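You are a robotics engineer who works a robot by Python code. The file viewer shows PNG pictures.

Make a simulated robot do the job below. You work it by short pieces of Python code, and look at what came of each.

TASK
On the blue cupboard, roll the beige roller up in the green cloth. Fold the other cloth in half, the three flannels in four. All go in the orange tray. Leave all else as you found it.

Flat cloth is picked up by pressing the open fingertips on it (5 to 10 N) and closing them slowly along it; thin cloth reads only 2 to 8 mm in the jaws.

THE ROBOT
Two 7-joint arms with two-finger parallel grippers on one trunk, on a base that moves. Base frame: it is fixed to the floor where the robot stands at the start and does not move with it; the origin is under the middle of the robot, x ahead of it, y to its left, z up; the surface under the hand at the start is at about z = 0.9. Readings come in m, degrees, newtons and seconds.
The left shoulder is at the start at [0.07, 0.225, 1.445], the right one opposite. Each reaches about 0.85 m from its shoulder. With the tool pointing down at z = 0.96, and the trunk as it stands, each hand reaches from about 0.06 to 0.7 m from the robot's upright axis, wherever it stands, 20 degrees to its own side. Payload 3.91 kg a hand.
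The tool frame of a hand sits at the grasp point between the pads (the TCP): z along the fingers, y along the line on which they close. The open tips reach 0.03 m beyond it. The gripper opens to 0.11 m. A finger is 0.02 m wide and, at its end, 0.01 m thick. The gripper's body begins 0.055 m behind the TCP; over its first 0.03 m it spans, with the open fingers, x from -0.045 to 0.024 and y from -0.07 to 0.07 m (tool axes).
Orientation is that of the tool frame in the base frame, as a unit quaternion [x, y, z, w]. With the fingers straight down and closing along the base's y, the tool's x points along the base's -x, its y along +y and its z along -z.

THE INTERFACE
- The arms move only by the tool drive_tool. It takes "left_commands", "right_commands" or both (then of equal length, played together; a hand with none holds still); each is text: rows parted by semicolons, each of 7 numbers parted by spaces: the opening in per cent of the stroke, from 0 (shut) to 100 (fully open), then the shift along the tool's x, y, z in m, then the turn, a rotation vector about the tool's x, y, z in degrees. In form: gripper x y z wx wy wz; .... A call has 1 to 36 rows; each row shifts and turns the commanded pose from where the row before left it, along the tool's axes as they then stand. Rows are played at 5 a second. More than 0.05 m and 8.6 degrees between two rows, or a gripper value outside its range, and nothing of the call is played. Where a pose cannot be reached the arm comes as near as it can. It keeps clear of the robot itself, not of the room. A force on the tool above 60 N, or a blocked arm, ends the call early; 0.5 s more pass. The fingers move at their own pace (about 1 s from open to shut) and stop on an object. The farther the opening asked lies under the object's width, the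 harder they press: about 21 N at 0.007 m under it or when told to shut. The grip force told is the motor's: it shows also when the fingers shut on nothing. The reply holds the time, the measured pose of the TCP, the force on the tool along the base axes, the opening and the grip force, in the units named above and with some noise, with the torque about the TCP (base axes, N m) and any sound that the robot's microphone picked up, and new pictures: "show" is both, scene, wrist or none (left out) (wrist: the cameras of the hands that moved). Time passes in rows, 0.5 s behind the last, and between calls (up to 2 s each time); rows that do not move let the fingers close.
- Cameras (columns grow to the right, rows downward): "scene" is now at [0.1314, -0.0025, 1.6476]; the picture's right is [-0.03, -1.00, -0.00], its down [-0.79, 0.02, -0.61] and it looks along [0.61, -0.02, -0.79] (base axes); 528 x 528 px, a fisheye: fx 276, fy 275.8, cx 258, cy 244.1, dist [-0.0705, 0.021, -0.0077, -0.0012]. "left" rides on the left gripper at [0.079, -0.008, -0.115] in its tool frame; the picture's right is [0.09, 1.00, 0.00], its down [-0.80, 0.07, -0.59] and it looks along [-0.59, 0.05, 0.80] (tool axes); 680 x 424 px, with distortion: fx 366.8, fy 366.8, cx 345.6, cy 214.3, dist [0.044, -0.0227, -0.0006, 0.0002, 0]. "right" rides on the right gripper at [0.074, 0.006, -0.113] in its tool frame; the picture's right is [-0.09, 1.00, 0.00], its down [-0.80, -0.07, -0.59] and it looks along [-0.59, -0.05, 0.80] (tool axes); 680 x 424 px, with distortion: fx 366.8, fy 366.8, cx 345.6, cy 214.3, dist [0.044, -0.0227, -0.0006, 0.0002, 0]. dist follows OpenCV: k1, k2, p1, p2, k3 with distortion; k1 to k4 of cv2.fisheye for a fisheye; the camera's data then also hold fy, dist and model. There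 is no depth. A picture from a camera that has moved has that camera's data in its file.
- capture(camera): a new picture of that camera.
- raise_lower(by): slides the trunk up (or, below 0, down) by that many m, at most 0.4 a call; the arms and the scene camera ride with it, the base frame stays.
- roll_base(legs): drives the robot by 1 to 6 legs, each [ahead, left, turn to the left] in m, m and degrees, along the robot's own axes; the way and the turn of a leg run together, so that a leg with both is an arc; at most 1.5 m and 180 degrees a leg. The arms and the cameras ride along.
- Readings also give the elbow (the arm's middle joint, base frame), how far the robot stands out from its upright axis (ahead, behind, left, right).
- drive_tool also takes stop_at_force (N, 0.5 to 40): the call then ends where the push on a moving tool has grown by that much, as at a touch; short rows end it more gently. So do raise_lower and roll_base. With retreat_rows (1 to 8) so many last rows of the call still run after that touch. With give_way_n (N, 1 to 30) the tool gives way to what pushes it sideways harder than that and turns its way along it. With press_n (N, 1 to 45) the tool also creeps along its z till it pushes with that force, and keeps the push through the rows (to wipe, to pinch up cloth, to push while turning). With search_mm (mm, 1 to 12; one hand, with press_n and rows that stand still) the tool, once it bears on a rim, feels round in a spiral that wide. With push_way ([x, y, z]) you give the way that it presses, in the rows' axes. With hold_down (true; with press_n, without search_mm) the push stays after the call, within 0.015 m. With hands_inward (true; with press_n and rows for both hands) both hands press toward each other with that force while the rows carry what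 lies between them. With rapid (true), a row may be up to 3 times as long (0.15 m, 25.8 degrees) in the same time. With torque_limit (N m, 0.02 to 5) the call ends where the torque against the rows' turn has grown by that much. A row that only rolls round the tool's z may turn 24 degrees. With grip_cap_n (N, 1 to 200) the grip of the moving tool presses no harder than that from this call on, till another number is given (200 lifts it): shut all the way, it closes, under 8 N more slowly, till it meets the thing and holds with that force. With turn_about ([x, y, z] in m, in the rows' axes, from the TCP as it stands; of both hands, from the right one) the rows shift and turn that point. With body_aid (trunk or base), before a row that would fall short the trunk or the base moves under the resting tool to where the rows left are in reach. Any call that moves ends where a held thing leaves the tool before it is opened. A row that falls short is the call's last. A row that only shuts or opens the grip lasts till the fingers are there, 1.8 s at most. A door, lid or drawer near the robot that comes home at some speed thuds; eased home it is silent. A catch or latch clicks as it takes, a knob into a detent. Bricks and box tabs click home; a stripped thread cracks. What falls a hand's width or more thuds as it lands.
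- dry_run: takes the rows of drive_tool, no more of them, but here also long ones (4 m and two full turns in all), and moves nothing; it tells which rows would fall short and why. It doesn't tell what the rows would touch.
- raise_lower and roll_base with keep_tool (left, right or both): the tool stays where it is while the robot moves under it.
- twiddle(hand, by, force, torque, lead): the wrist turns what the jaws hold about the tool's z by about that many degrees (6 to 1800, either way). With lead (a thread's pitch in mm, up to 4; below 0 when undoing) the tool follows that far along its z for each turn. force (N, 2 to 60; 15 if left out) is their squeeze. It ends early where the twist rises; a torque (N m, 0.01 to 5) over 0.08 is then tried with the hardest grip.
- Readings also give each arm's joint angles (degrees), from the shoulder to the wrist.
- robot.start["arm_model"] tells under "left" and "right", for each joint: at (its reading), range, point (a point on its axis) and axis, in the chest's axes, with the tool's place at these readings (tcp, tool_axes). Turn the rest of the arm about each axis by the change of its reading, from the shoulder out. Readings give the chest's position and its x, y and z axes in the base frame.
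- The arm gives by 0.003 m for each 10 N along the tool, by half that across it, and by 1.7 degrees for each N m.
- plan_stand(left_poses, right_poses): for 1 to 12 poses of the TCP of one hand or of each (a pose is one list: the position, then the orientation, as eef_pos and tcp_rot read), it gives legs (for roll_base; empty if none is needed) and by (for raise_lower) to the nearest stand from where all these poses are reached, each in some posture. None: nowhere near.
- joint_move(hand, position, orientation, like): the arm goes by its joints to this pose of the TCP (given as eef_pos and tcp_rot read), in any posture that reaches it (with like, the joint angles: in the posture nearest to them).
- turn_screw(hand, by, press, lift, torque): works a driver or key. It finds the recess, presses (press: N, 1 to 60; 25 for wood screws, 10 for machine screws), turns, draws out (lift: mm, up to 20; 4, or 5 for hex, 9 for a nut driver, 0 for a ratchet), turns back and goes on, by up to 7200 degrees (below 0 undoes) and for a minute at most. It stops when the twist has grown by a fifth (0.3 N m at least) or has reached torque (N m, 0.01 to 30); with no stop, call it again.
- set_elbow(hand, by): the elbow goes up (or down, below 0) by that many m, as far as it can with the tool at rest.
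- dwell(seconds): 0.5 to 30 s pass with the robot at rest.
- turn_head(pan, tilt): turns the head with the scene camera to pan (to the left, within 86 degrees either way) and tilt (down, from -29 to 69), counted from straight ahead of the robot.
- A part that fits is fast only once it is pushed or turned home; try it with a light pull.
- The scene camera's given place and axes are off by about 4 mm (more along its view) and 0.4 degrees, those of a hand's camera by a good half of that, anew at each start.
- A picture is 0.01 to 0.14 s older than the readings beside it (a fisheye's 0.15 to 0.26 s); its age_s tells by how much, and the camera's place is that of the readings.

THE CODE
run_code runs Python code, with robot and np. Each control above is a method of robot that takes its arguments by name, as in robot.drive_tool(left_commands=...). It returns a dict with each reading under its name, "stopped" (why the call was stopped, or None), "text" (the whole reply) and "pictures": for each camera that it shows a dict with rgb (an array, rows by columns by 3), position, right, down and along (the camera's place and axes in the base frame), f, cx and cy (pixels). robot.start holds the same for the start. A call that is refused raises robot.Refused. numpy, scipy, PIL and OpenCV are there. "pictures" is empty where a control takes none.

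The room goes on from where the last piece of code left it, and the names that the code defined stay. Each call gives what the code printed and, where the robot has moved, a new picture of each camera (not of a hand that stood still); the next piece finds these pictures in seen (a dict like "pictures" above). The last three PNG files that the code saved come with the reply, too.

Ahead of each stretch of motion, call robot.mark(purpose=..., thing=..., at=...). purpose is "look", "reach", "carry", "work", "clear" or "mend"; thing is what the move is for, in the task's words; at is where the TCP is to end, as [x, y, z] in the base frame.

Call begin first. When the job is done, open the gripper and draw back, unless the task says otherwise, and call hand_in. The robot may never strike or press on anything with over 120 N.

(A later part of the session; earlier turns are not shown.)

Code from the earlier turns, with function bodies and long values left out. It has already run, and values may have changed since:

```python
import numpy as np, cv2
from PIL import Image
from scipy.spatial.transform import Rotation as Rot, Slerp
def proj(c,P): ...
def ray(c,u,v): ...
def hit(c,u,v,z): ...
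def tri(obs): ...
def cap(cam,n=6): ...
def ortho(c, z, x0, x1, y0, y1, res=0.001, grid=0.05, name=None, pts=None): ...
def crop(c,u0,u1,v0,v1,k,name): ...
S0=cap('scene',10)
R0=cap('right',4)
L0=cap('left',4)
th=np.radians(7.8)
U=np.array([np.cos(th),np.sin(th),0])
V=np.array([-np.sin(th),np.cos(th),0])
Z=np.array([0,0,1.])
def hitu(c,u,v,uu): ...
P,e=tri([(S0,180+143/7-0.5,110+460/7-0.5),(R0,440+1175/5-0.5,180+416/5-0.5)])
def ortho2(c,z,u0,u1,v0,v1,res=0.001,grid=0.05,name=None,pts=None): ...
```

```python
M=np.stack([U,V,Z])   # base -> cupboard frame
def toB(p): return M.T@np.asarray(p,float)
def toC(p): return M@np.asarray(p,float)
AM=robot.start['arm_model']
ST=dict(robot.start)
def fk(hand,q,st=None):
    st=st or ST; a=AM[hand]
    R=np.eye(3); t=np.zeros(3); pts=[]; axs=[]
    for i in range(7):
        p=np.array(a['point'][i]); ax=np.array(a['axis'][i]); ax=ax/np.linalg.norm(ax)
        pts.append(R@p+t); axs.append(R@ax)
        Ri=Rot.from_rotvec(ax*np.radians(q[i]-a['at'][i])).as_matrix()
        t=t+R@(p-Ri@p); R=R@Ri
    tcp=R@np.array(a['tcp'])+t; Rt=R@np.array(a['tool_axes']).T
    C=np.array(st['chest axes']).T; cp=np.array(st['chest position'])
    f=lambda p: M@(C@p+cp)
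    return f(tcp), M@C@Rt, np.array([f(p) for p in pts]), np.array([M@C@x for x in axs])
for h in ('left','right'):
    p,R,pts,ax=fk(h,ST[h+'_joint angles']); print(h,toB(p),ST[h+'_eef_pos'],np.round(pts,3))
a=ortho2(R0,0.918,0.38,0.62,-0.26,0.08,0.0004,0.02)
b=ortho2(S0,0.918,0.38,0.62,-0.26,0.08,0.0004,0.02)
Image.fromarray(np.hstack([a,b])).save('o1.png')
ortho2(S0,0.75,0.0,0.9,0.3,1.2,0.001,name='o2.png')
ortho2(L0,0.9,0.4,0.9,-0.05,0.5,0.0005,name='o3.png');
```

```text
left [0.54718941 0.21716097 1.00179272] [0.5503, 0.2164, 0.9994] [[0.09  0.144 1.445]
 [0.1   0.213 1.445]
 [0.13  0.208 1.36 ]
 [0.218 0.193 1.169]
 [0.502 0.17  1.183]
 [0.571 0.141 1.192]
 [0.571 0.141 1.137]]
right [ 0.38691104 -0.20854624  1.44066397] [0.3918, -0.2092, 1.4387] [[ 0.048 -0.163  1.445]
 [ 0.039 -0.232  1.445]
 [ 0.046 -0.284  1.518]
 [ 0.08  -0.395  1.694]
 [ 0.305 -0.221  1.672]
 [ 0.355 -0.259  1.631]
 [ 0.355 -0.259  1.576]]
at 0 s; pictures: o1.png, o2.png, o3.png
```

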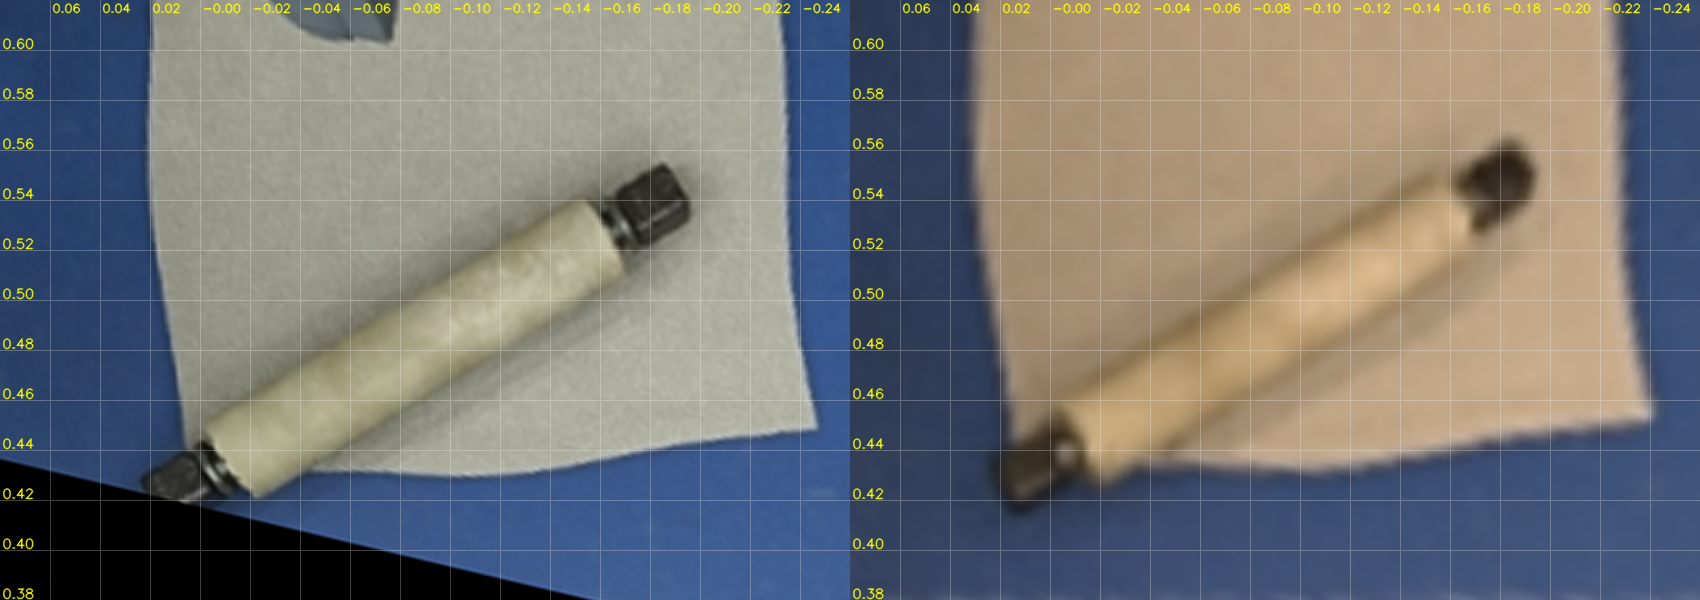

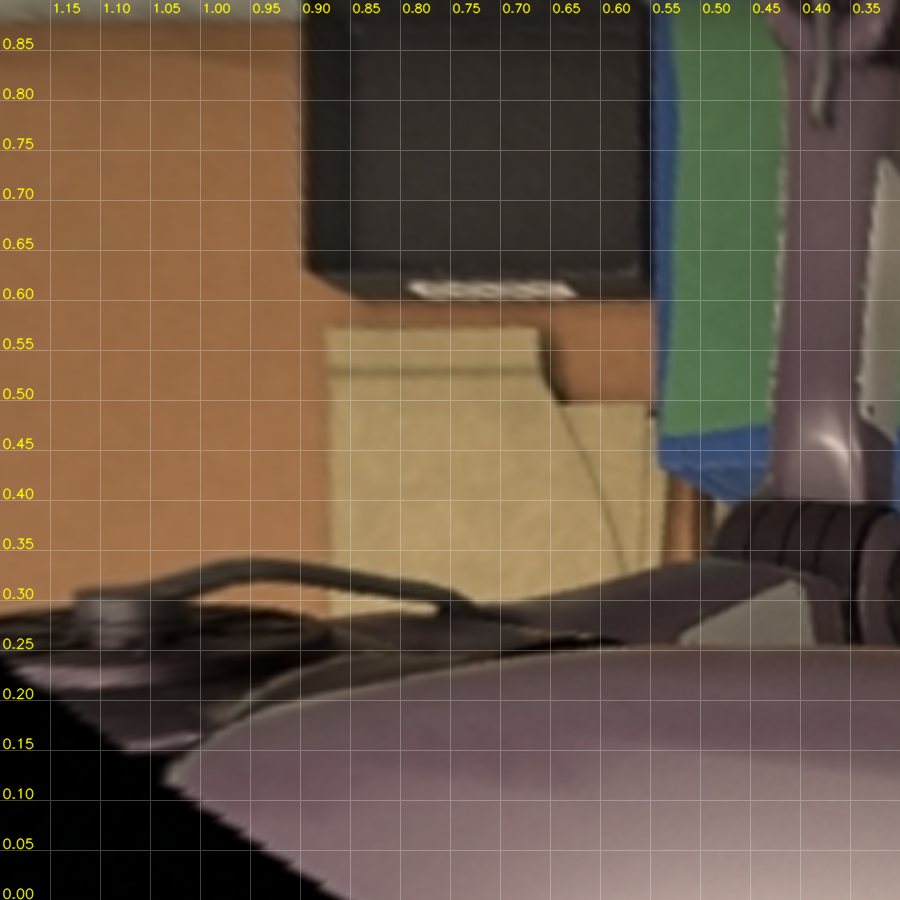

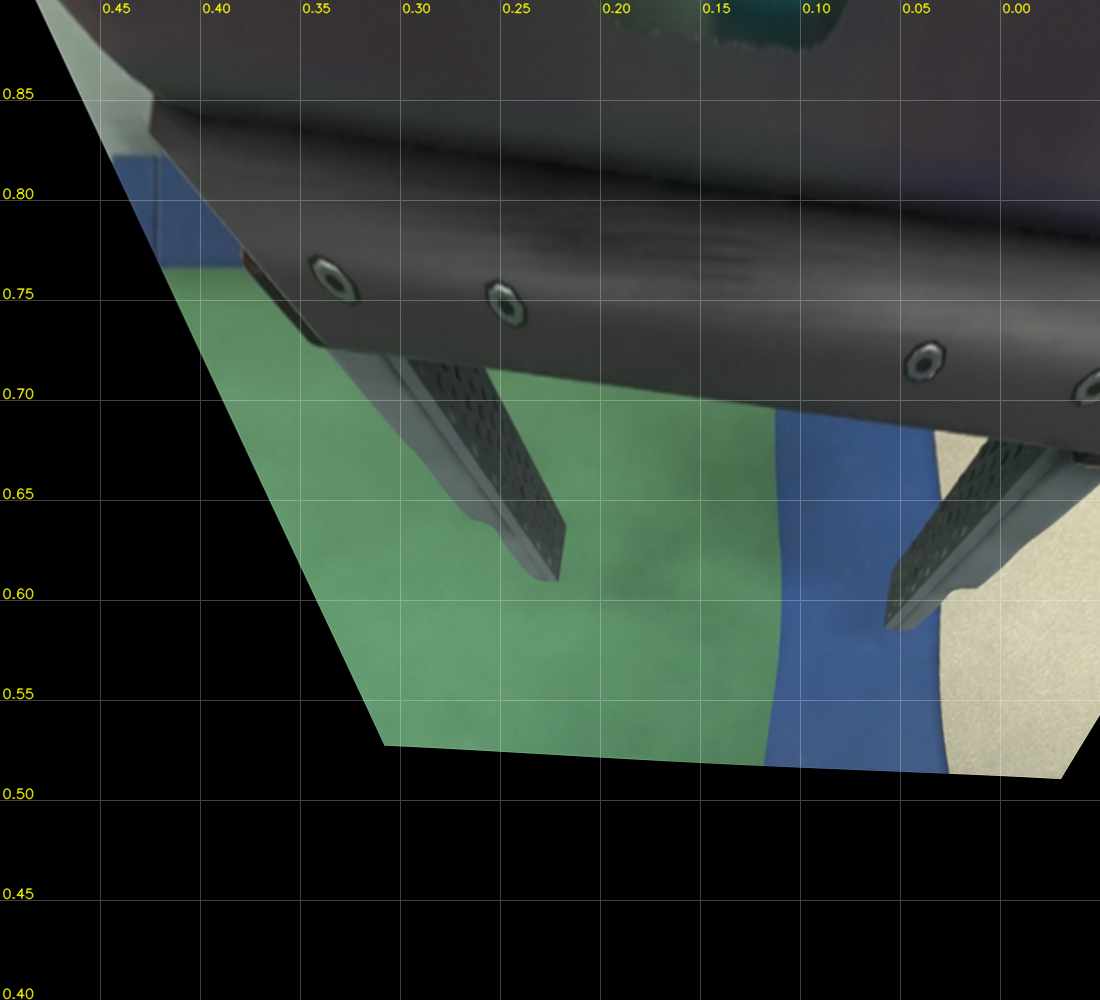

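```python
from scipy.interpolate import CubicHermiteSpline, PchipInterpolator
from scipy.optimize import least_squares
np.set_printoptions(precision=4,suppress=True,linewidth=160)
RD=np.diag([-1.,1,-1]); TIP=0.03
def ori(psi,tu=0,tv=0):
    return Rot.from_rotvec(np.radians([tv,-tu,0])).as_matrix()@Rot.from_euler('z',psi,degrees=True).as_matrix()@RD
def tcp_of(k):
    R=ori(*k[3:6]); return np.array(k[:3])-TIP*R[:,2],R
PSI={'left':-8.,'right':-8.}; GR={'left':0.11,'right':0.11}
def meas(h,st=None):
    st=st or ST
    return toC(st[h+'_eef_pos']), M@Rot.from_quat(st[h+'_tcp_rot']).as_matrix()
def key_of(h,p,R):
    z=R[:,2]; ax=np.cross([0,0,-1],z); s=np.linalg.norm(ax); ang=np.arctan2(s,-z[2])
    rv=ax/max(s,1e-9)*ang
    Rz=Rot.from_rotvec(-rv).as_matrix()@R@RD
    psi=np.degrees(np.arctan2(Rz[1,0],Rz[0,0])); psi=PSI[h]+(psi-PSI[h]+180)%360-180
    return np.array([*(p+TIP*z),psi,-np.degrees(rv[1]),np.degrees(rv[0]),GR[h]])
def cur(h): return key_of(h,*meas(h))
def path(keys,v=0.033,w=5.7,minrows=None,n=None):
    # keys: {hand:[key,...]} equal counts; returns {hand: array of keys per row, incl. start}
    K={h:np.array([cur(h)]+[np.array(k,float) for k in ks]) for h,ks in keys.items()}
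    m=len(next(iter(K.values())))-1
    vs=np.broadcast_to(v,(m,)); d=np.zeros(m)
    for h,k in K.items():
        for i in range(m):
            p0,R0_=tcp_of(k[i]); p1,R1_=tcp_of(k[i+1])
            a=np.linalg.norm(k[i+1,3:6]-k[i,3:6])
            d[i]=max(d[i],np.linalg.norm(p1-p0)/vs[i],a/w,0.7)
    if minrows is not None: d=np.maximum(d,minrows)
    t=np.r_[0,np.cumsum(d)]; N=n or int(np.ceil(t[-1]))
    while True:
        out={};ok=True
        for h,k in K.items():
            dk=PchipInterpolator(t,k).derivative()(t)
            dk[0]=0.5*(k[1]-k[0])/d[0]; dk[-1]=0.3*(k[-1]-k[-2])/d[-1]
            s=CubicHermiteSpline(t,k,dk)(np.linspace(0,t[-1],N+1)); out[h]=s
            r=rows_of(s)
            if np.linalg.norm(r[:,1:4],axis=1).max()>0.049 or np.linalg.norm(r[:,4:],axis=1).max()>8.5: ok=False
        if ok: return out
        N+=1
def rows_of(s):
    rows=[]; p,R=tcp_of(s[0])
    for k in s[1:]:
        p1,R1=tcp_of(k)
        rows.append([np.clip(k[6]/0.11*100,0,100),*(R.T@(p1-p)),*np.degrees(Rot.from_matrix(R.T@R1).as_rotvec())]); p,R=p1,R1
    return np.array(rows)
def txt(r): return '; '.join(' '.join('%.5f'%x for x in row) for row in r)
def upd(r):
    for k,v in r.items():
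        if k not in('pictures',): ST[k]=v
    for h in PSI: PSI[h]=cur(h)[3]
def rep(r=None,hs=('left','right')):
    for h in hs:
        print(h,'tip',cur(h)[:6],'w',ST[h+'_gripper_width'],'gf',ST[h+'_gripper_force'],'F',toC(ST[h+'_wrist_force']).round(1),'q',ST[h+'_joint angles'],'elb',toC(ST[h+'_elbow']).round(3))
    if r is not None:
        print('t',r.get('time'),'stopped:',r['stopped'])
        for l in r['text'].split('\n'):
            if not any(l.startswith(x) for x in('left_','right_','time','trunk travel','robot x','stands out','chest','head pan')): print('  >',l)
def play(P,quiet=False,**kw):
    R={h:rows_of(s) for h,s in P.items()}; N=len(next(iter(R.values())))
    nc=int(np.ceil(N/36)); cuts=np.linspace(0,N,nc+1).round().astype(int)
    for a,b in zip(cuts[:-1],cuts[1:]):
        r=robot.drive_tool(**{h+'_commands':txt(x[a:b]) for h,x in R.items()},**kw)
        for h in P: GR[h]=P[h][b][6]; PSI[h]=P[h][b][3]
        upd(r)
        if r['stopped']: break
    if not quiet or r['stopped']: rep(r,tuple(P))
    return r
def dry(P):
    R={h:rows_of(s[::int(np.ceil((len(s)-1)/35))] if len(s)>37 else s) for h,s in P.items()}
    r=robot.dry_run(**{h+'_commands':txt(x) for h,x in R.items()}); print(len(next(iter(P.values())))-1,'rows:',r['text'][:700]); return r
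def mark(purpose,thing,k): robot.mark(purpose=purpose,thing=thing,at=[float(x) for x in toB(tcp_of(k)[0])])
def ik(h,k,q0=None,st=None,wreg=0.002):
    p,R=tcp_of(k); q0=np.array(ST[h+'_joint angles'] if q0 is None else q0,float); rg=np.array(AM[h]['range'])
    def f(q):
        pp,RR,_,_=fk(h,q,st); return np.r_[(pp-p)*100,Rot.from_matrix(RR@R.T).as_rotvec()*20,(q-q0)*wreg]
    s=least_squares(f,np.clip(q0,rg[:,0]+.1,rg[:,1]-.1),bounds=(rg[:,0],rg[:,1]))
    return s.x,np.linalg.norm(s.fun[:6])
print(cur('left'),cur('right'))
P=path({'right':[[0.47,-0.12,1.12,90,0,0,0.075],[0.481,-0.086,0.98,121.8,0,0,0.065]],
        'left':[[0.48,0.20,0.98,-55,0,0,0.07],[0.44,0.25,0.98,-90,0,0,0.04]]})
r=dry(P); print(r.keys())
for h in P:
    q=None
    for k in P[h][::3]:
        q,e=ik(h,k,q); print(h,k[:4],q.round(0),round(e,2),fk(h,q)[2][3].round(2))
```

```text
[ 0.5746  0.1397  0.9694 -7.8    -0.      0.      0.11  ] [ 0.3597 -0.2604  1.4087 -7.8    -0.1135  0.0156  0.11  ]
24 rows: left hand would fall short: row 6, 7, 8, 9, 10, 11, 12, 13, 14, 15, 16, 17, 18, 19, 20, 21, 22, 23, 24 (row 6: the arm would meet the robot's body; short by 0.005 m and 2.0 degrees; another posture of the arm reaches the last pose; with body_aid the robot looks for a place from which the rows are in reach)
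right hand would fall short: row 11, 12, 13, 14, 15, 16, 17, 18, 19, 20, 21, 22, 23, 24 (row 11: joint 2, 5 at its end (1 is at the shoulder); short by 0.012 m and 3.0 degrees; another posture of the arm reaches the last pose; with body_aid the robot looks for a place from which the rows are in reach)
dict_keys(['stopped', 'text', 'left hand would fall short', 'right hand would fall short', 'pictures'])
right [ 0.3597 -0.2604  1.4087 -7.8   ] [-12. 147.  41. 114. -75.  56. 150.] 0.0 [ 0.08 -0.39  1.69]
right [ 0.3736 -0.2441  1.3778  3.2072] [-17. 147.  43. 115. -70.  52. 145.] 0.0 [ 0.11 -0.4   1.69]
right [ 0.394  -0.2208  1.336  18.5671] [-29. 147.  50. 114. -70.  44. 135.] 0.0 [ 0.15 -0.4   1.67]
right [ 0.4175 -0.1937  1.286  36.687 ] [-48. 147.  64. 110. -77.  32. 118.] 0.0 [ 0.22 -0.41  1.61]
right [ 0.4405 -0.1655  1.2304 55.9743] [-66. 147.  75. 106. -81.  19.  99.] 1.06 [ 0.26 -0.41  1.55]
right [ 0.4594 -0.1393  1.1721 74.8363] [-66. 147.  65. 108. -65.  14.  83.] 3.65 [ 0.26 -0.41  1.54]
right [ 0.4708 -0.1179  1.1134 91.7502] [-66. 147.  55. 110. -50.  10.  67.] 6.53 [ 0.26 -0.41  1.54]
right [  0.4774  -0.0984   1.0357 109.7862] [-66. 147.  44. 112. -34.   4.  48.] 10.83 [ 0.26 -0.42  1.54]
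right [  0.481  -0.086   0.98  121.8  ] [-66. 147.  37. 114. -26.   2.  34.] 14.6 [ 0.26 -0.42  1.54]
left [ 0.5746  0.1397  0.9694 -7.8   ] [ 20.  -1.   3.  76. -18. -96.  15.] 0.0 [0.22 0.19 1.17]
left [  0.5643   0.1457   0.9708 -12.5675] [ 18.  -1.   5.  79. -21. -97.  12.] 0.0 [0.21 0.19 1.17]
left [  0.5502   0.1535   0.973  -18.7916] [ 16.  -2.   7.  83. -24. -99.   7.] 0.0 [0.2  0.19 1.16]
left [  0.5334   0.163    0.9755 -26.3719] [  13.   -3.    9.   87.  -28. -100.    1.] 0.0 [0.18 0.19 1.16]
left [  0.515    0.1742   0.9778 -35.208 ] [  10.   -4.   13.   91.  -33. -102.   -7.] 0.0 [0.17 0.19 1.15]
left [  0.4962   0.1871   0.9794 -45.1994] [   7.   -6.   17.   95.  -38. -103.  -16.] 0.0 [0.15 0.18 1.15]
left [  0.478    0.2018   0.98   -56.3576] [   5.   -9.   21.   99.  -44. -104.  -26.] 0.0 [0.14 0.17 1.15]
left [  0.4556   0.2288   0.98   -75.3239] [   4.  -12.   29.  102.  -52. -106.  -46.] 0.0 [0.13 0.16 1.15]
left [  0.44   0.25   0.98 -90.  ] [   4.  -14.   36.  104.  -58. -107.  -61.] 0.0 [0.13 0.15 1.15]
at 0 s; pictures: scene
```

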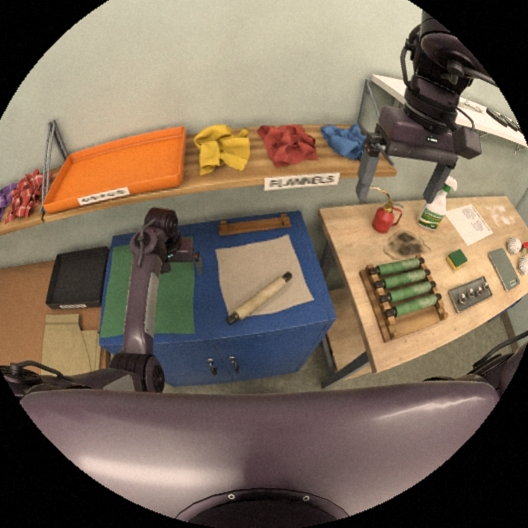

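```python
def stand(u,v,head,dz=0):
    a=np.radians(head+7.8); p=toB([u,v,0])
    return {'chest position':[p[0]+0.004*np.cos(a),p[1]+0.004*np.sin(a),1.4448+dz],'chest axes':[[np.cos(a),np.sin(a),0],[-np.sin(a),np.cos(a),0],[0,0,1]]}
def postures(h,k,st=None,j2s=range(-10,121,10),show=True):
    p,R=tcp_of(k); rg=np.array(AM[h]['range']); out=[]
    sg=1 if h=='left' else -1
    rng=np.random.default_rng(0)
    for j2 in j2s:
        sols=[]
        for tr in range(6):
            q0=np.array([rng.uniform(-10,60),j2,rng.uniform(-60,60),rng.uniform(40,100),rng.uniform(-60,60),-sg*rng.uniform(30,100),rng.uniform(-150,150)])
            def f(x):
                q=np.r_[x[0],j2,x[1:]]; pp,RR,_,_=fk(h,q,st); return np.r_[(pp-p)*100,Rot.from_matrix(RR@R.T).as_rotvec()*20]
            i=[0,2,3,4,5,6]
            s=least_squares(f,q0[i],bounds=(rg[i,0],rg[i,1]),max_nfev=40)
            if np.linalg.norm(s.fun)<0.05:
                q=np.r_[s.x[0],j2,s.x[1:]]
                if not any(np.abs(q-x).max()<2 for x in sols): sols.append(q)
        for q in sols:
            out.append(q)
            if show: pts=fk(h,q,st)[2]; print(h,q.round(0),'elb',pts[3].round(2),'j5',pts[4].round(2))
    return out
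import time; t=time.time()
print('right pick'); postures('right',[0.481,-0.086,0.91,121.8,0,0],j2s=range(-10,91,15))
print('left pick'); postures('left',[0.481,-0.086,0.91,-58,0,0],j2s=range(-10,91,15))
st1=stand(0.04,0.12,0)
print('right flap'); postures('right',[0.42,0.20,0.90,90,0,0],st1,j2s=range(-10,91,15))
print('left flap'); postures('left',[0.42,0.36,0.90,-90,0,0],st1,j2s=range(-10,91,15))
print(time.time()-t)
```

```text
right pick
right [  16.  -10.  -28.   69.   26.  -87. -126.] elb [ 0.14 -0.18  1.17] j5 [ 0.41 -0.08  1.13]
right [  70.    5. -109.   59.  -63.   -7.   16.] elb [ 0.32 -0.28  1.34] j5 [ 0.49 -0.09  1.2 ]
right [ 44.   5. -56.  53. -76. -50. -12.] elb [ 0.25 -0.27  1.24] j5 [ 0.5  -0.14  1.18]
left pick
left [ 19. -10. -28.  65.  -6. -86. -15.] elb [0.2  0.14 1.17] j5 [ 0.43 -0.03  1.13]
right flap
right [  73.  -10. -123.   69.  -57.   -5.   82.] elb [ 0.39 -0.04  1.35] j5 [0.43 0.2  1.19]
right [  7. -10. -47.  75.  27. -87. -69.] elb [ 0.16 -0.04  1.16] j5 [0.35 0.17 1.12]
left flap
left [  9.  35. -25.  91. -83. -54.  16.] elb [0.17 0.51 1.2 ] j5 [0.44 0.42 1.16]
left [ 33.  50. -64.  94. -69. -34.  30.] elb [0.23 0.56 1.28] j5 [0.44 0.4  1.18]
4.536324501037598
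at 0 s; pictures: none, as the robot has not moved
```

```python
def sim(P,st=None,q0=None,step=3):
    for h in P:
        q=None if q0 is None else q0[h]
        for i,k in enumerate(P[h]):
            q,e=ik(h,k,q,st)
            if i%step==0 or i==len(P[h])-1:
                pts=fk(h,q,st)[2]; print(h,k[:6].round(2),q.round(0),round(e,2),'elb',pts[3].round(2),'j5',pts[4].round(2),'j6',pts[5].round(2))
tau=20
kpre=[0.478,-0.080,0.975,-58.2,0.527*tau,-0.85*tau,0.07]
kg=[0.4835,-0.089,0.909,-58.2,0.527*tau,-0.85*tau,0.07]
P=path({'left':[kpre,kg]})
dry(P); sim(P)
```

```text
12 rows: every row is in reach
left [ 0.57  0.14  0.97 -7.8   0.    0.  ] [ 20.  -1.   3.  76. -18. -96.  15.] 0.0 elb [0.22 0.19 1.17] j5 [0.51 0.17 1.18] j6 [0.57 0.14 1.19]
left [  0.55   0.08   0.97 -22.6    3.1   -4.99] [ 14.  -6.   2.  83. -24. -94.   9.] 0.0 elb [0.19 0.17 1.16] j5 [0.47 0.14 1.18] j6 [0.53 0.1  1.19]
left [  0.51  -0.01   0.97 -43.29   7.42 -11.97] [  7.  -9.  -5.  90. -32. -87.   2.] 0.0 elb [0.15 0.16 1.15] j5 [0.43 0.09 1.17] j6 [0.48 0.04 1.19]
left [  0.48  -0.07   0.97 -57.23  10.34 -16.67] [  5.  -7. -15.  91. -34. -80.   0.] 0.0 elb [0.14 0.17 1.15] j5 [0.4  0.05 1.17] j6 [ 0.44 -0.01  1.18]
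left [  0.48  -0.09   0.91 -58.2   10.54 -17.  ] [  9.  -3. -23.  78. -27. -67.  -0.] 0.0 elb [0.16 0.18 1.15] j5 [0.4  0.04 1.12] j6 [ 0.44 -0.03  1.12]
at 0 s; pictures: scene
```

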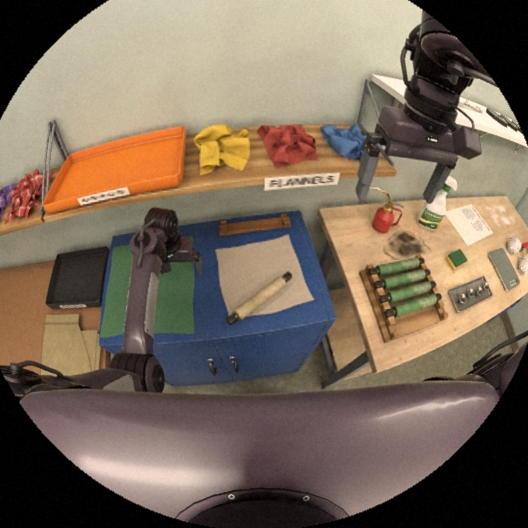

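```python
mark('reach','beige roller',kg)
kpre=[0.478,-0.080,0.965,-58.2,0.527*tau,-0.85*tau,0.07]
r=play(path({'left':[kpre]}))
L1=cap('left',3); S1=cap('scene',8)
ortho2(L1,0.918,0.38,0.62,-0.26,0.08,0.0004,0.02,name='o1.png',pts=[kg])
ortho2(S1,0.9,0.3,0.9,-0.4,0.55,0.0007,name='o2.png');
```

```text
left tip [  0.4773  -0.0795   0.9652 -58.4315  10.4918 -17.0222] w 0.0699 gf 0.0 F [ 1.   1.3 -2.3] q [4.6, -5.9, -17.3, 90.6, -33.1, -77.8, 0.0] elb [0.137 0.171 1.15 ]
t 3.6 stopped: None
  > left joints allow a turn about the tool's z of: [300.0, -30.0]
at 4 s; pictures: scene, left, o1.png, o2.png
```

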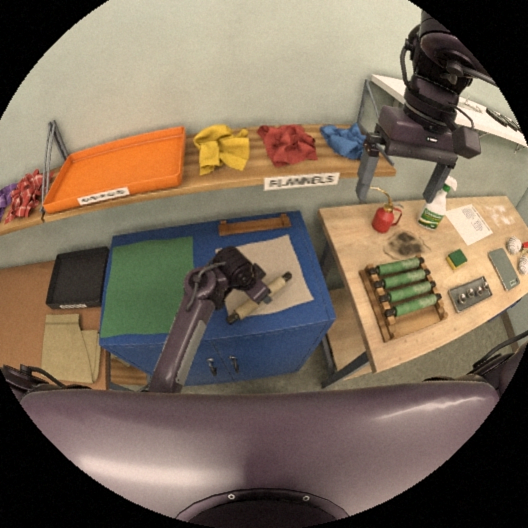

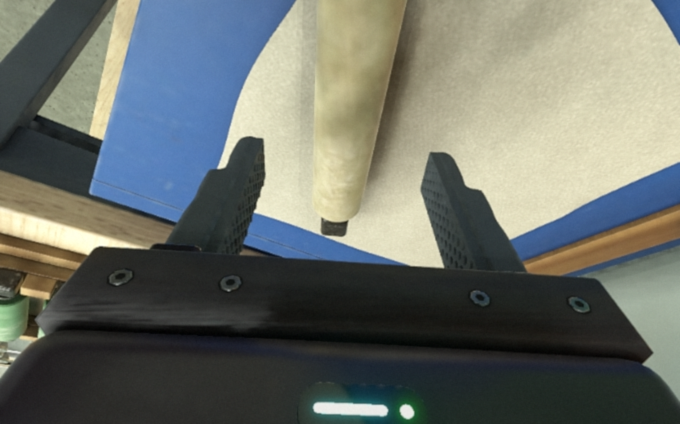

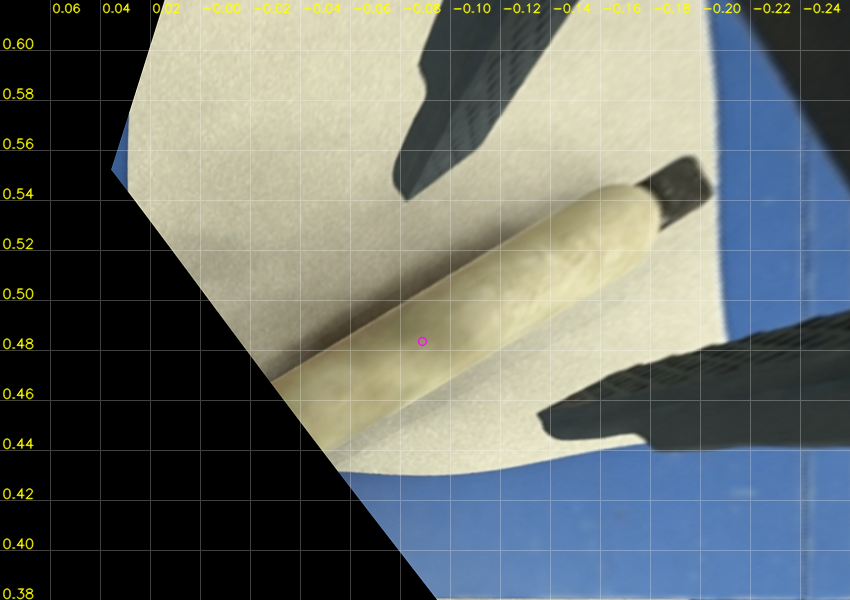

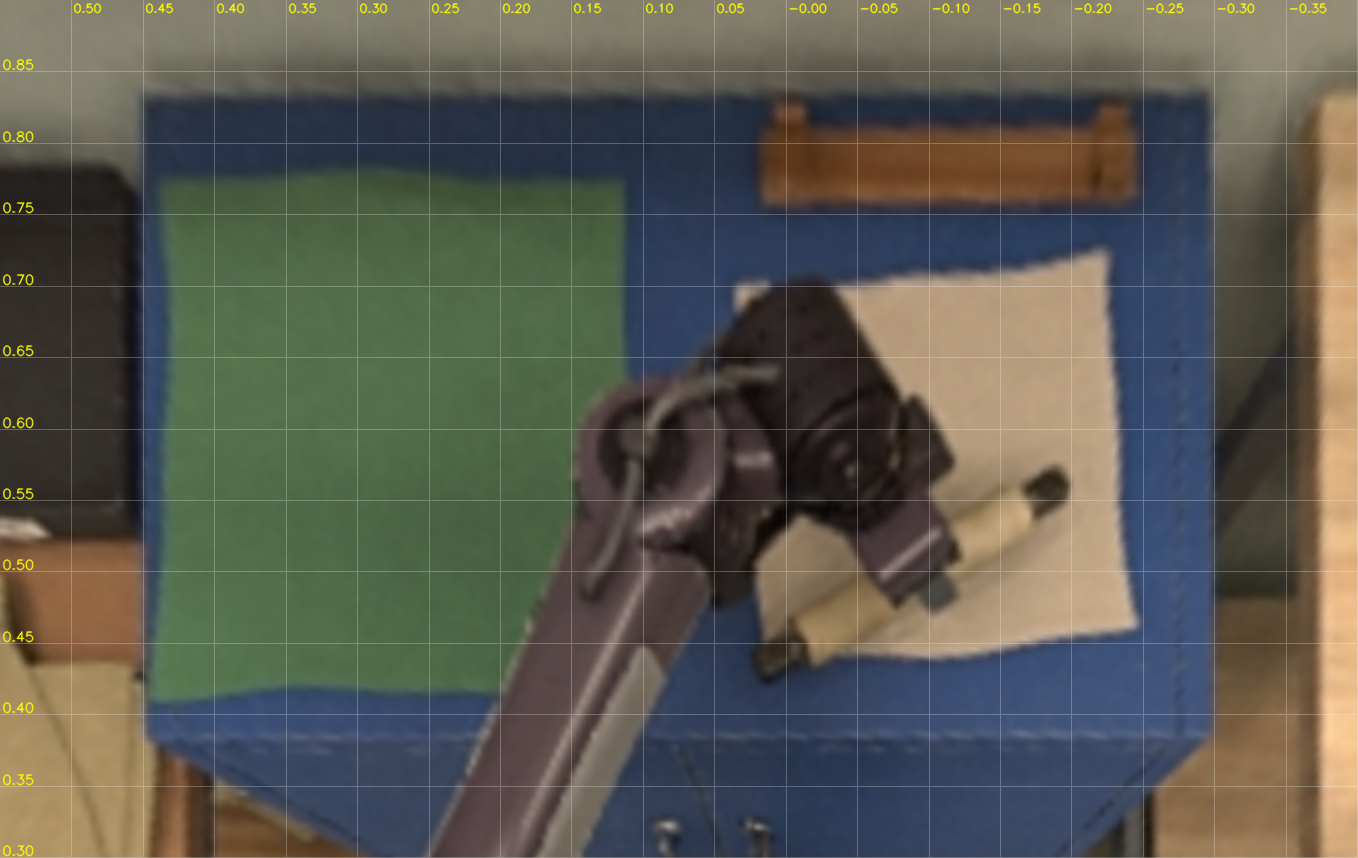

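```python
P_,e=tri([(L1,90,193.5),(R0,326,21.5)]); print('corner',toC(P_),e)
print([toC(hit(L1,90,193.5,z)) for z in (0.895,0.9,0.905)], toC(hit(R0,326,21.5,0.9)))
kg=[0.484,-0.089,0.910,-58.2,0.527*tau,-0.85*tau,0.062]
r=play(path({'left':[kg]},v=0.02))
def grip(ws,nrows=2,**kw):
    P={}
    for h,w in ws.items():
        k=cur(h); k2=k.copy(); k2[6]=w; P[h]=np.array([k]+[k2]*nrows)
    return play(P,**kw)
r=grip({'left':0.0},1)
```

```text
corner [ 0.3791 -0.2973  0.8994] [array([1.2, 0.6]), array([-0.1, -0.7])]
[array([ 0.3775, -0.3049,  0.895 ]), array([ 0.3783, -0.2958,  0.9   ]), array([ 0.3791, -0.2866,  0.905 ])] [ 0.3799 -0.2974  0.9   ]
left tip [  0.4842  -0.0885   0.9102 -57.8619  10.5002 -16.6396] w 0.0615 gf 0.1 F [ 1.2 -1.  -2.2] q [8.3, -2.3, -23.2, 79.5, -27.0, -67.9, 0.2] elb [0.159 0.185 1.151]
t 4.8 stopped: None
  > left joints allow a turn about the tool's z of: [290.0, -30.0]
left tip [  0.4839  -0.0884   0.9099 -58.0165  10.5478 -16.9751] w 0.0359 gf 20.6 F [ 1.7 -0.3 -3.3] q [8.1, -2.2, -23.1, 79.7, -27.1, -67.5, 0.1] elb [0.157 0.186 1.151]
t 6.0 stopped: None
  > left joints allow a turn about the tool's z of: [290.0, -30.0]
at 6 s; pictures: scene, left
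```

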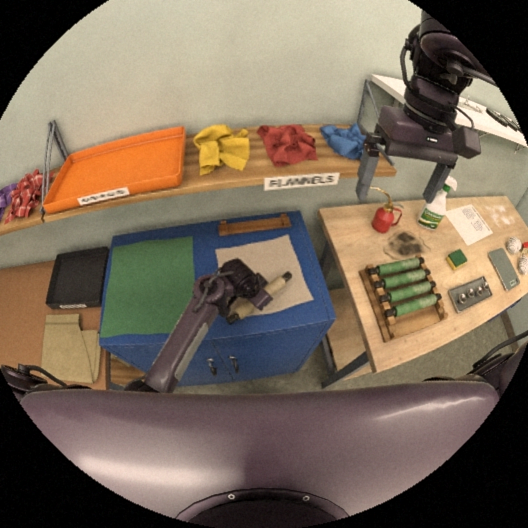

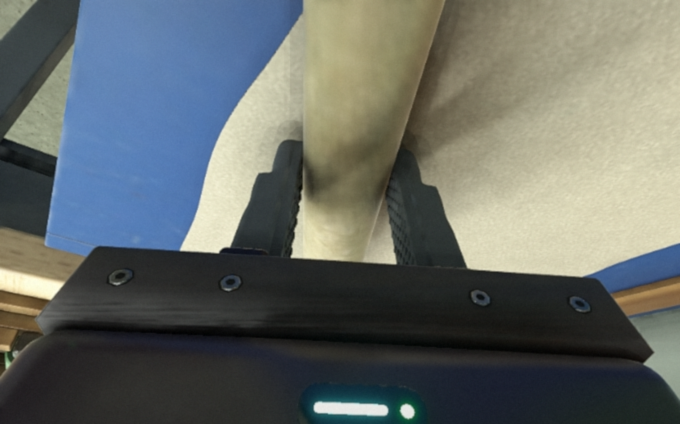

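```python
def tilted(p,psi,tau,g):  # lean about the closing axis; fingers point away from the camera side for tau>0
    a=np.radians(psi); return [*p,psi,tau*np.cos(a),tau*np.sin(a),g]
def base_pose():
    x,y,hd=ST['robot x, y, heading']; p=toC([x,y,0]); return p[0],p[1],hd-7.8
def base_to(u,v,head=0,**kw):
    u0,v0,h0=base_pose(); dth=head-h0; a=np.radians(h0+dth/2); d=np.array([u-u0,v-v0])
    sc=1/np.sinc(np.radians(dth)/2/np.pi)
    leg=[sc*(d[0]*np.cos(a)+d[1]*np.sin(a)),sc*(-d[0]*np.sin(a)+d[1]*np.cos(a)),dth]
    r=robot.roll_base(legs=[[float(x) for x in leg]],**kw); upd(r); print('base',np.round(base_pose(),3),ST['stands out']); rep(r); return r
kplace=tilted([0.54,0.277,0.911],-90,20,0.0)
mark('carry','beige roller',kplace)
P=path({'left':[tilted([0.484,-0.087,0.935],-60,20,0),tilted([0.485,-0.03,0.96],-75,20,0)]},v=0.025)
dry(P)
r=play(P)
r=base_to(0.05,0.14,0)
S1=cap('scene',8)
ortho2(S1,0.9,0.3,0.9,-0.4,0.55,0.0007,name='o2.png');
```

```text
4 rows: every row is in reach
left tip [  0.4851  -0.0299   0.9601 -74.6962   4.9963 -18.9352] w 0.0359 gf 20.9 F [ 0.2  3.9 -9.8] q [9.2, -9.0, 0.5, 84.8, -66.4, -80.0, 0.1] elb [0.16  0.158 1.157]
t 7.9 stopped: None
  > left joints allow a turn about the tool's z of: [270.0, 0.0]
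base [0.046 0.146 0.2  ] [0.54, 0.26, 0.29, 0.46]
left tip [  0.5349   0.1846   0.9598 -67.232    7.7851 -18.6123] w 0.0359 gf 20.9 F [  0.8  -0.9 -10.8] q [10.7, -6.1, -1.8, 83.7, -71.0, -77.0, 6.7] elb [0.195 0.338 1.157]
right tip [ 0.4419 -0.0606  1.4088  0.1101 -0.2363 -0.0989] w 0.11 gf 0.1 F [-0.  -0.8 -0.9] q [-10.8, 146.1, 41.6, 114.8, -75.3, 56.5, 150.2] elb [ 0.183 -0.236  1.695]
t 10.8 stopped: None
at 11 s; pictures: scene, right, left, o2.png
```

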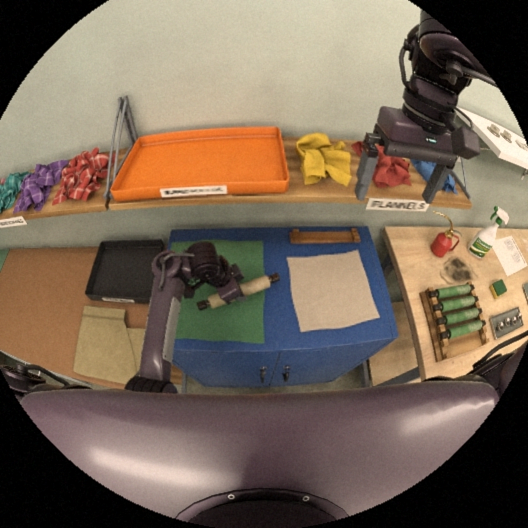

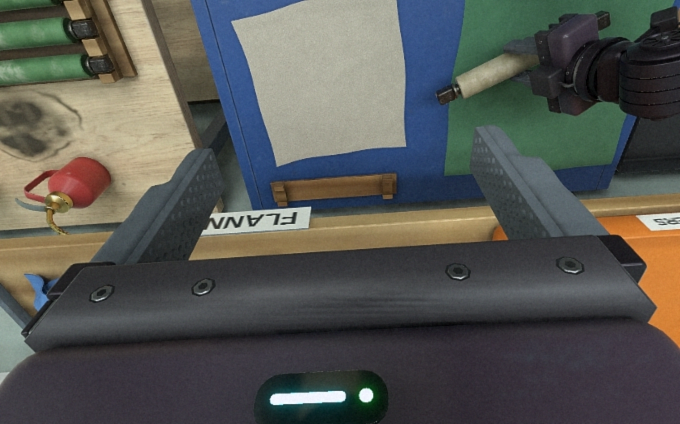

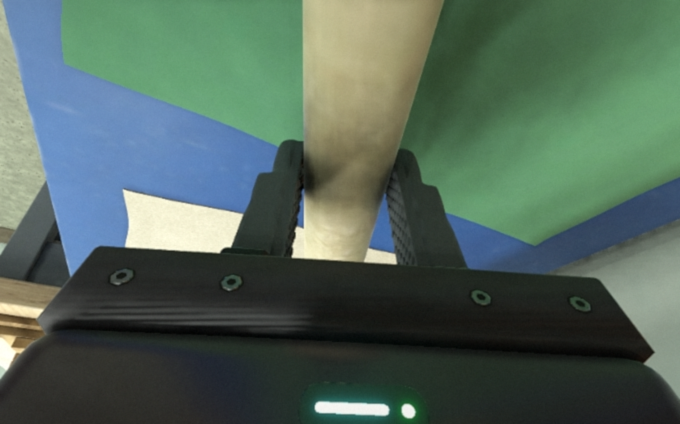

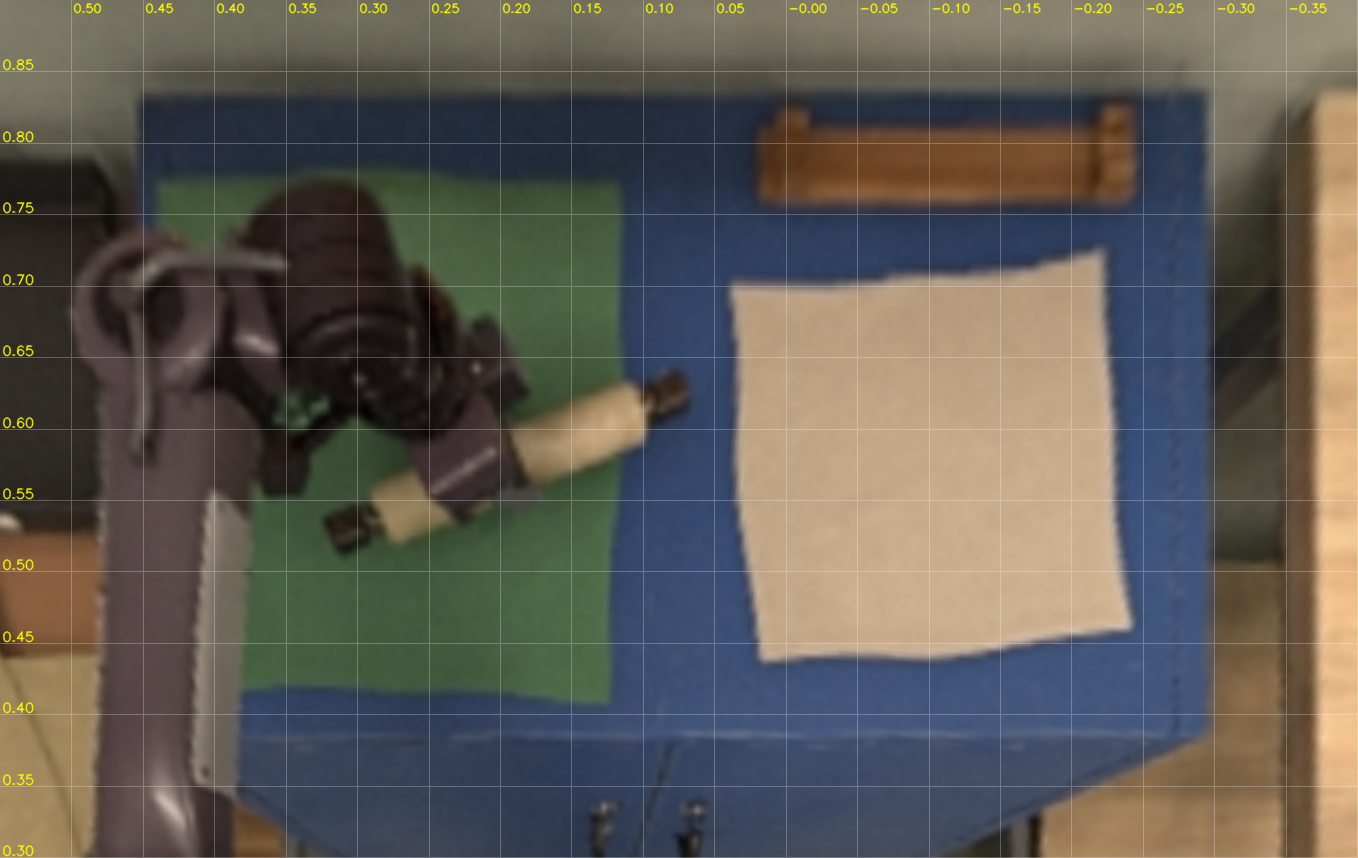

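```python
R1=cap('right',3)
crop(R1,180,340,190,260,6,'c.png'); crop(S1,350,450,185,225,10,'c2.png')
ortho2(R1,0.9,0.3,0.9,-0.4,0.55,0.0007,name='o2.png')
for a in (-200,-100,-45,45,100,200):
    r=robot.dry_run(left_commands='0 0 0 0 0 0 %g'%a); print(a,r['text'][:200])
P=path({'left':[tilted([0.54,0.265,0.94],-88,20,0),kplace]},v=0.02); dry(P)
```

```text
-200 left hand would fall short: row 1 (row 1: the arm would meet the robot's body; short by 0.0 m and 27.0 degrees; another posture of the arm reaches the last pose; with body_aid the robot looks for a pl
-100 every row is in reach
-45 every row is in reach
45 every row is in reach
100 every row is in reach
200 every row is in reach
6 rows: every row is in reach
at 11 s; pictures: scene, c.png, c2.png, o2.png
```

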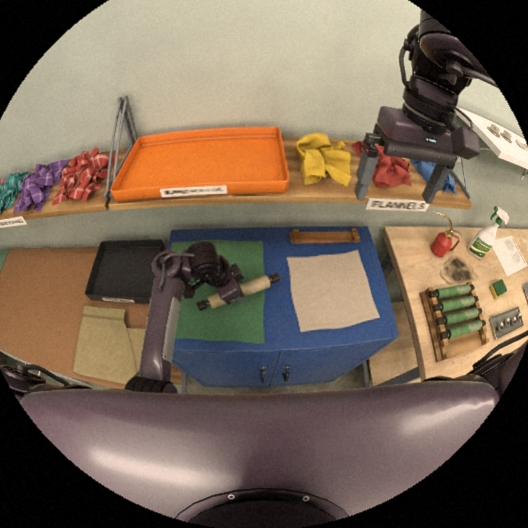

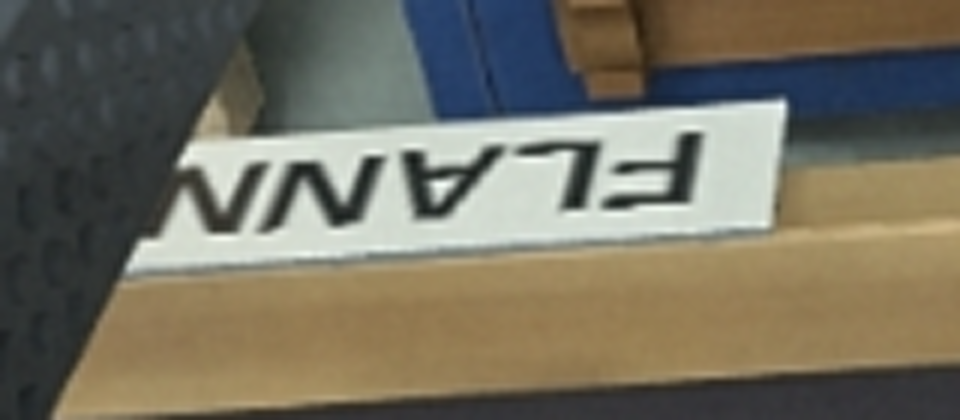

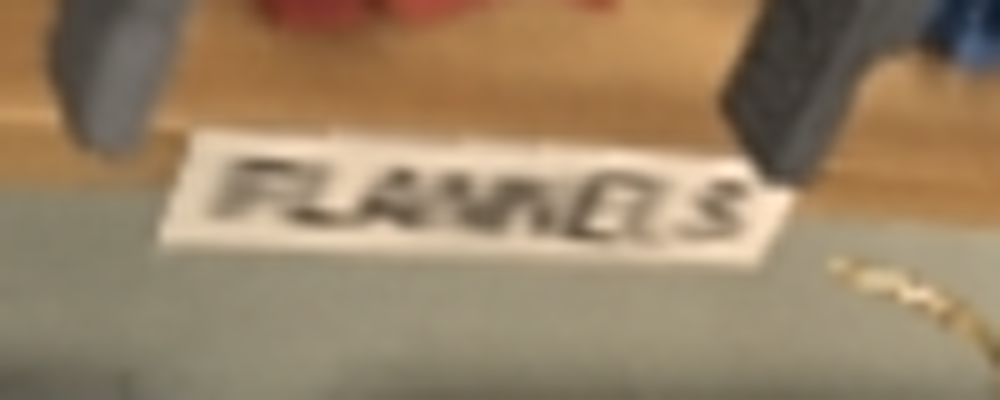

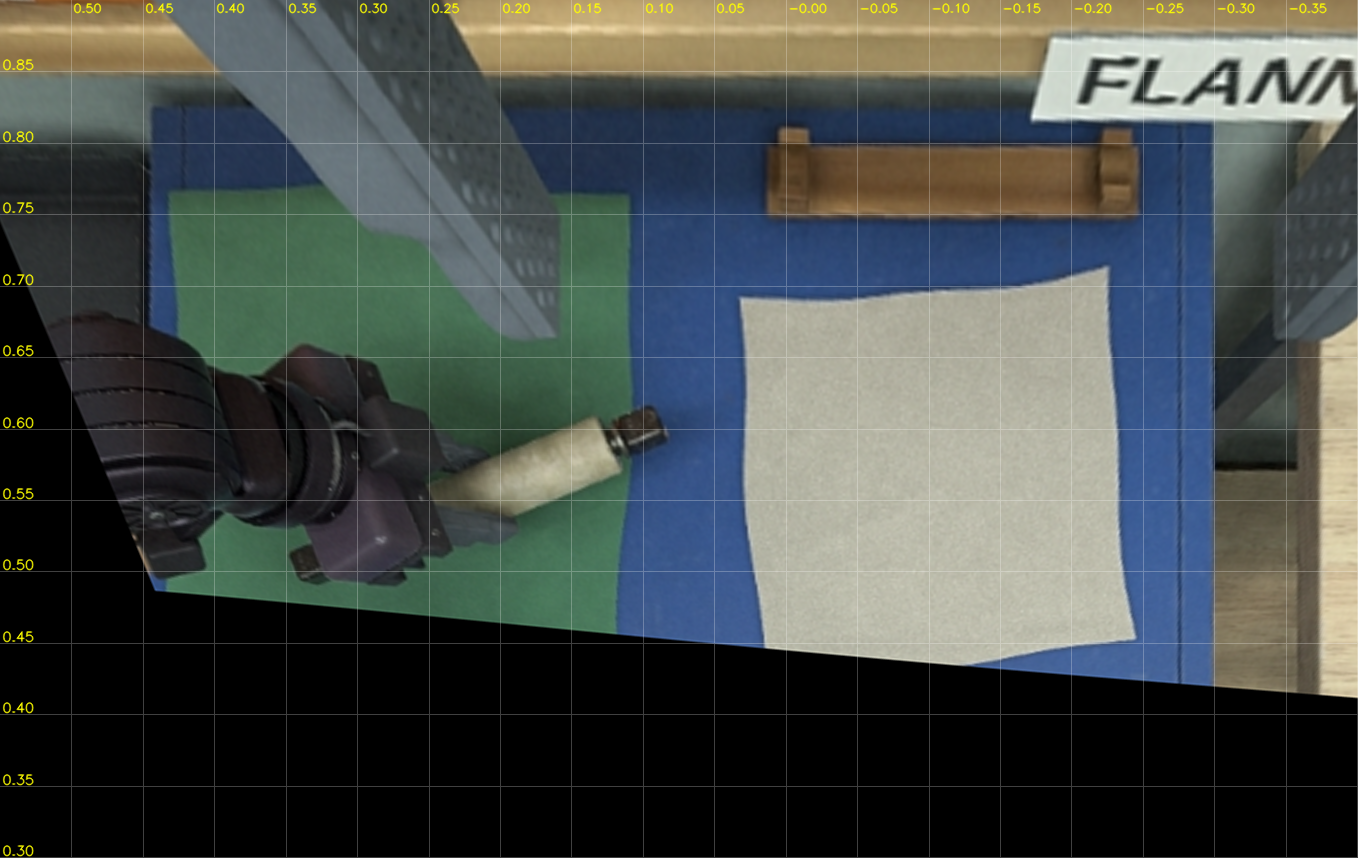

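```python
def opx(px,py,z=0.9): return toB([0.9-py*0.0007,0.55-px*0.0007,z])
sp=[(731,285),(1104,248),(1132,628),(620,181),(157,180),(1208,93),(138,94)]
rp=[(740,297),(1109,266),(1136,639),(629,195),(168,191),(1213,108),(152,108)]
uvS=[proj(S1,opx(*p)) for p in sp]+[proj(S1,opx(1208,736))]
PW=[opx(*p) for p in rp]+[toB([0.3795,-0.297,0.9])]
def corr(c,x):
    c2=dict(c); A=np.stack([c['right'],c['down'],c['along']],1); A2=A@Rot.from_rotvec(x[:3]).as_matrix()
    c2['right'],c2['down'],c2['along']=A2.T; c2['position']=c['position']+A@x[3:]; return c2
def f(x): 
    c=corr(S1,x); return np.r_[np.concatenate([proj(c,p)-u for p,u in zip(PW,uvS)])/0.5,x[:3]/0.007,x[3:]/np.array([0.004,0.004,0.006])]
XS=least_squares(f,np.zeros(6)).x; print(np.degrees(XS[:3]),XS[3:],f(XS).round(1))
def scene(n=8): return corr(cap('scene',n),XS)
S1c=corr(S1,XS); S0c=corr(S0,XS)
for s_,r_,s0 in [((350+192/10-.5,185+130/10-.5),(180+772/6-.5,190+230/6-.5),(180+590/7-.5,110+475/7-.5)),((350+158/10-.5,185+248/10-.5),(180+786/6-.5,190+99/6-.5),(180+590/7-.5,110+565/7-.5))]:
    P_,e=tri([(S1c,*s_),(R1,*r_),(S0c,*s0)]); print(toC(P_),e)
r=play(path({'left':[tilted([0.54,0.262,0.94],-88,20,0),tilted([0.54,0.274,0.9115],-90,20,0.0)]},v=[0.025,0.012]))
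```

```text
[-0.3013  0.2258  0.1408] [0.0027 0.0022 0.0026] [ 0.7 -0.2  0.4  1.2  0.1  0.2  0.1  0.2 -0.6 -0.3  0.1 -0.4  0.1  0.3 -0.7 -0.9 -0.8  0.6  0.4  0.7  0.5  0.4]
[ 0.5939 -0.1132  1.2627] [array([0.2, 0.1]), array([-0.6,  0.7]), array([-0.4,  0.3])]
[ 0.5902 -0.1132  1.2287] [array([0. , 0.1]), array([-0.7,  0.2]), array([-0.3, -0. ])]
left tip [  0.5392   0.2717   0.9123 -89.7342   0.0812 -19.8316] w 0.0359 gf 20.5 F [-0.4  2.2 -9.9] q [43.2, 34.2, -63.4, 72.1, -64.7, -15.5, 20.3] elb [0.302 0.524 1.263]
t 14.9 stopped: None
  > left joints allow a turn about the tool's z of: [230.0, -210.0]
at 15 s; pictures: scene, left
```

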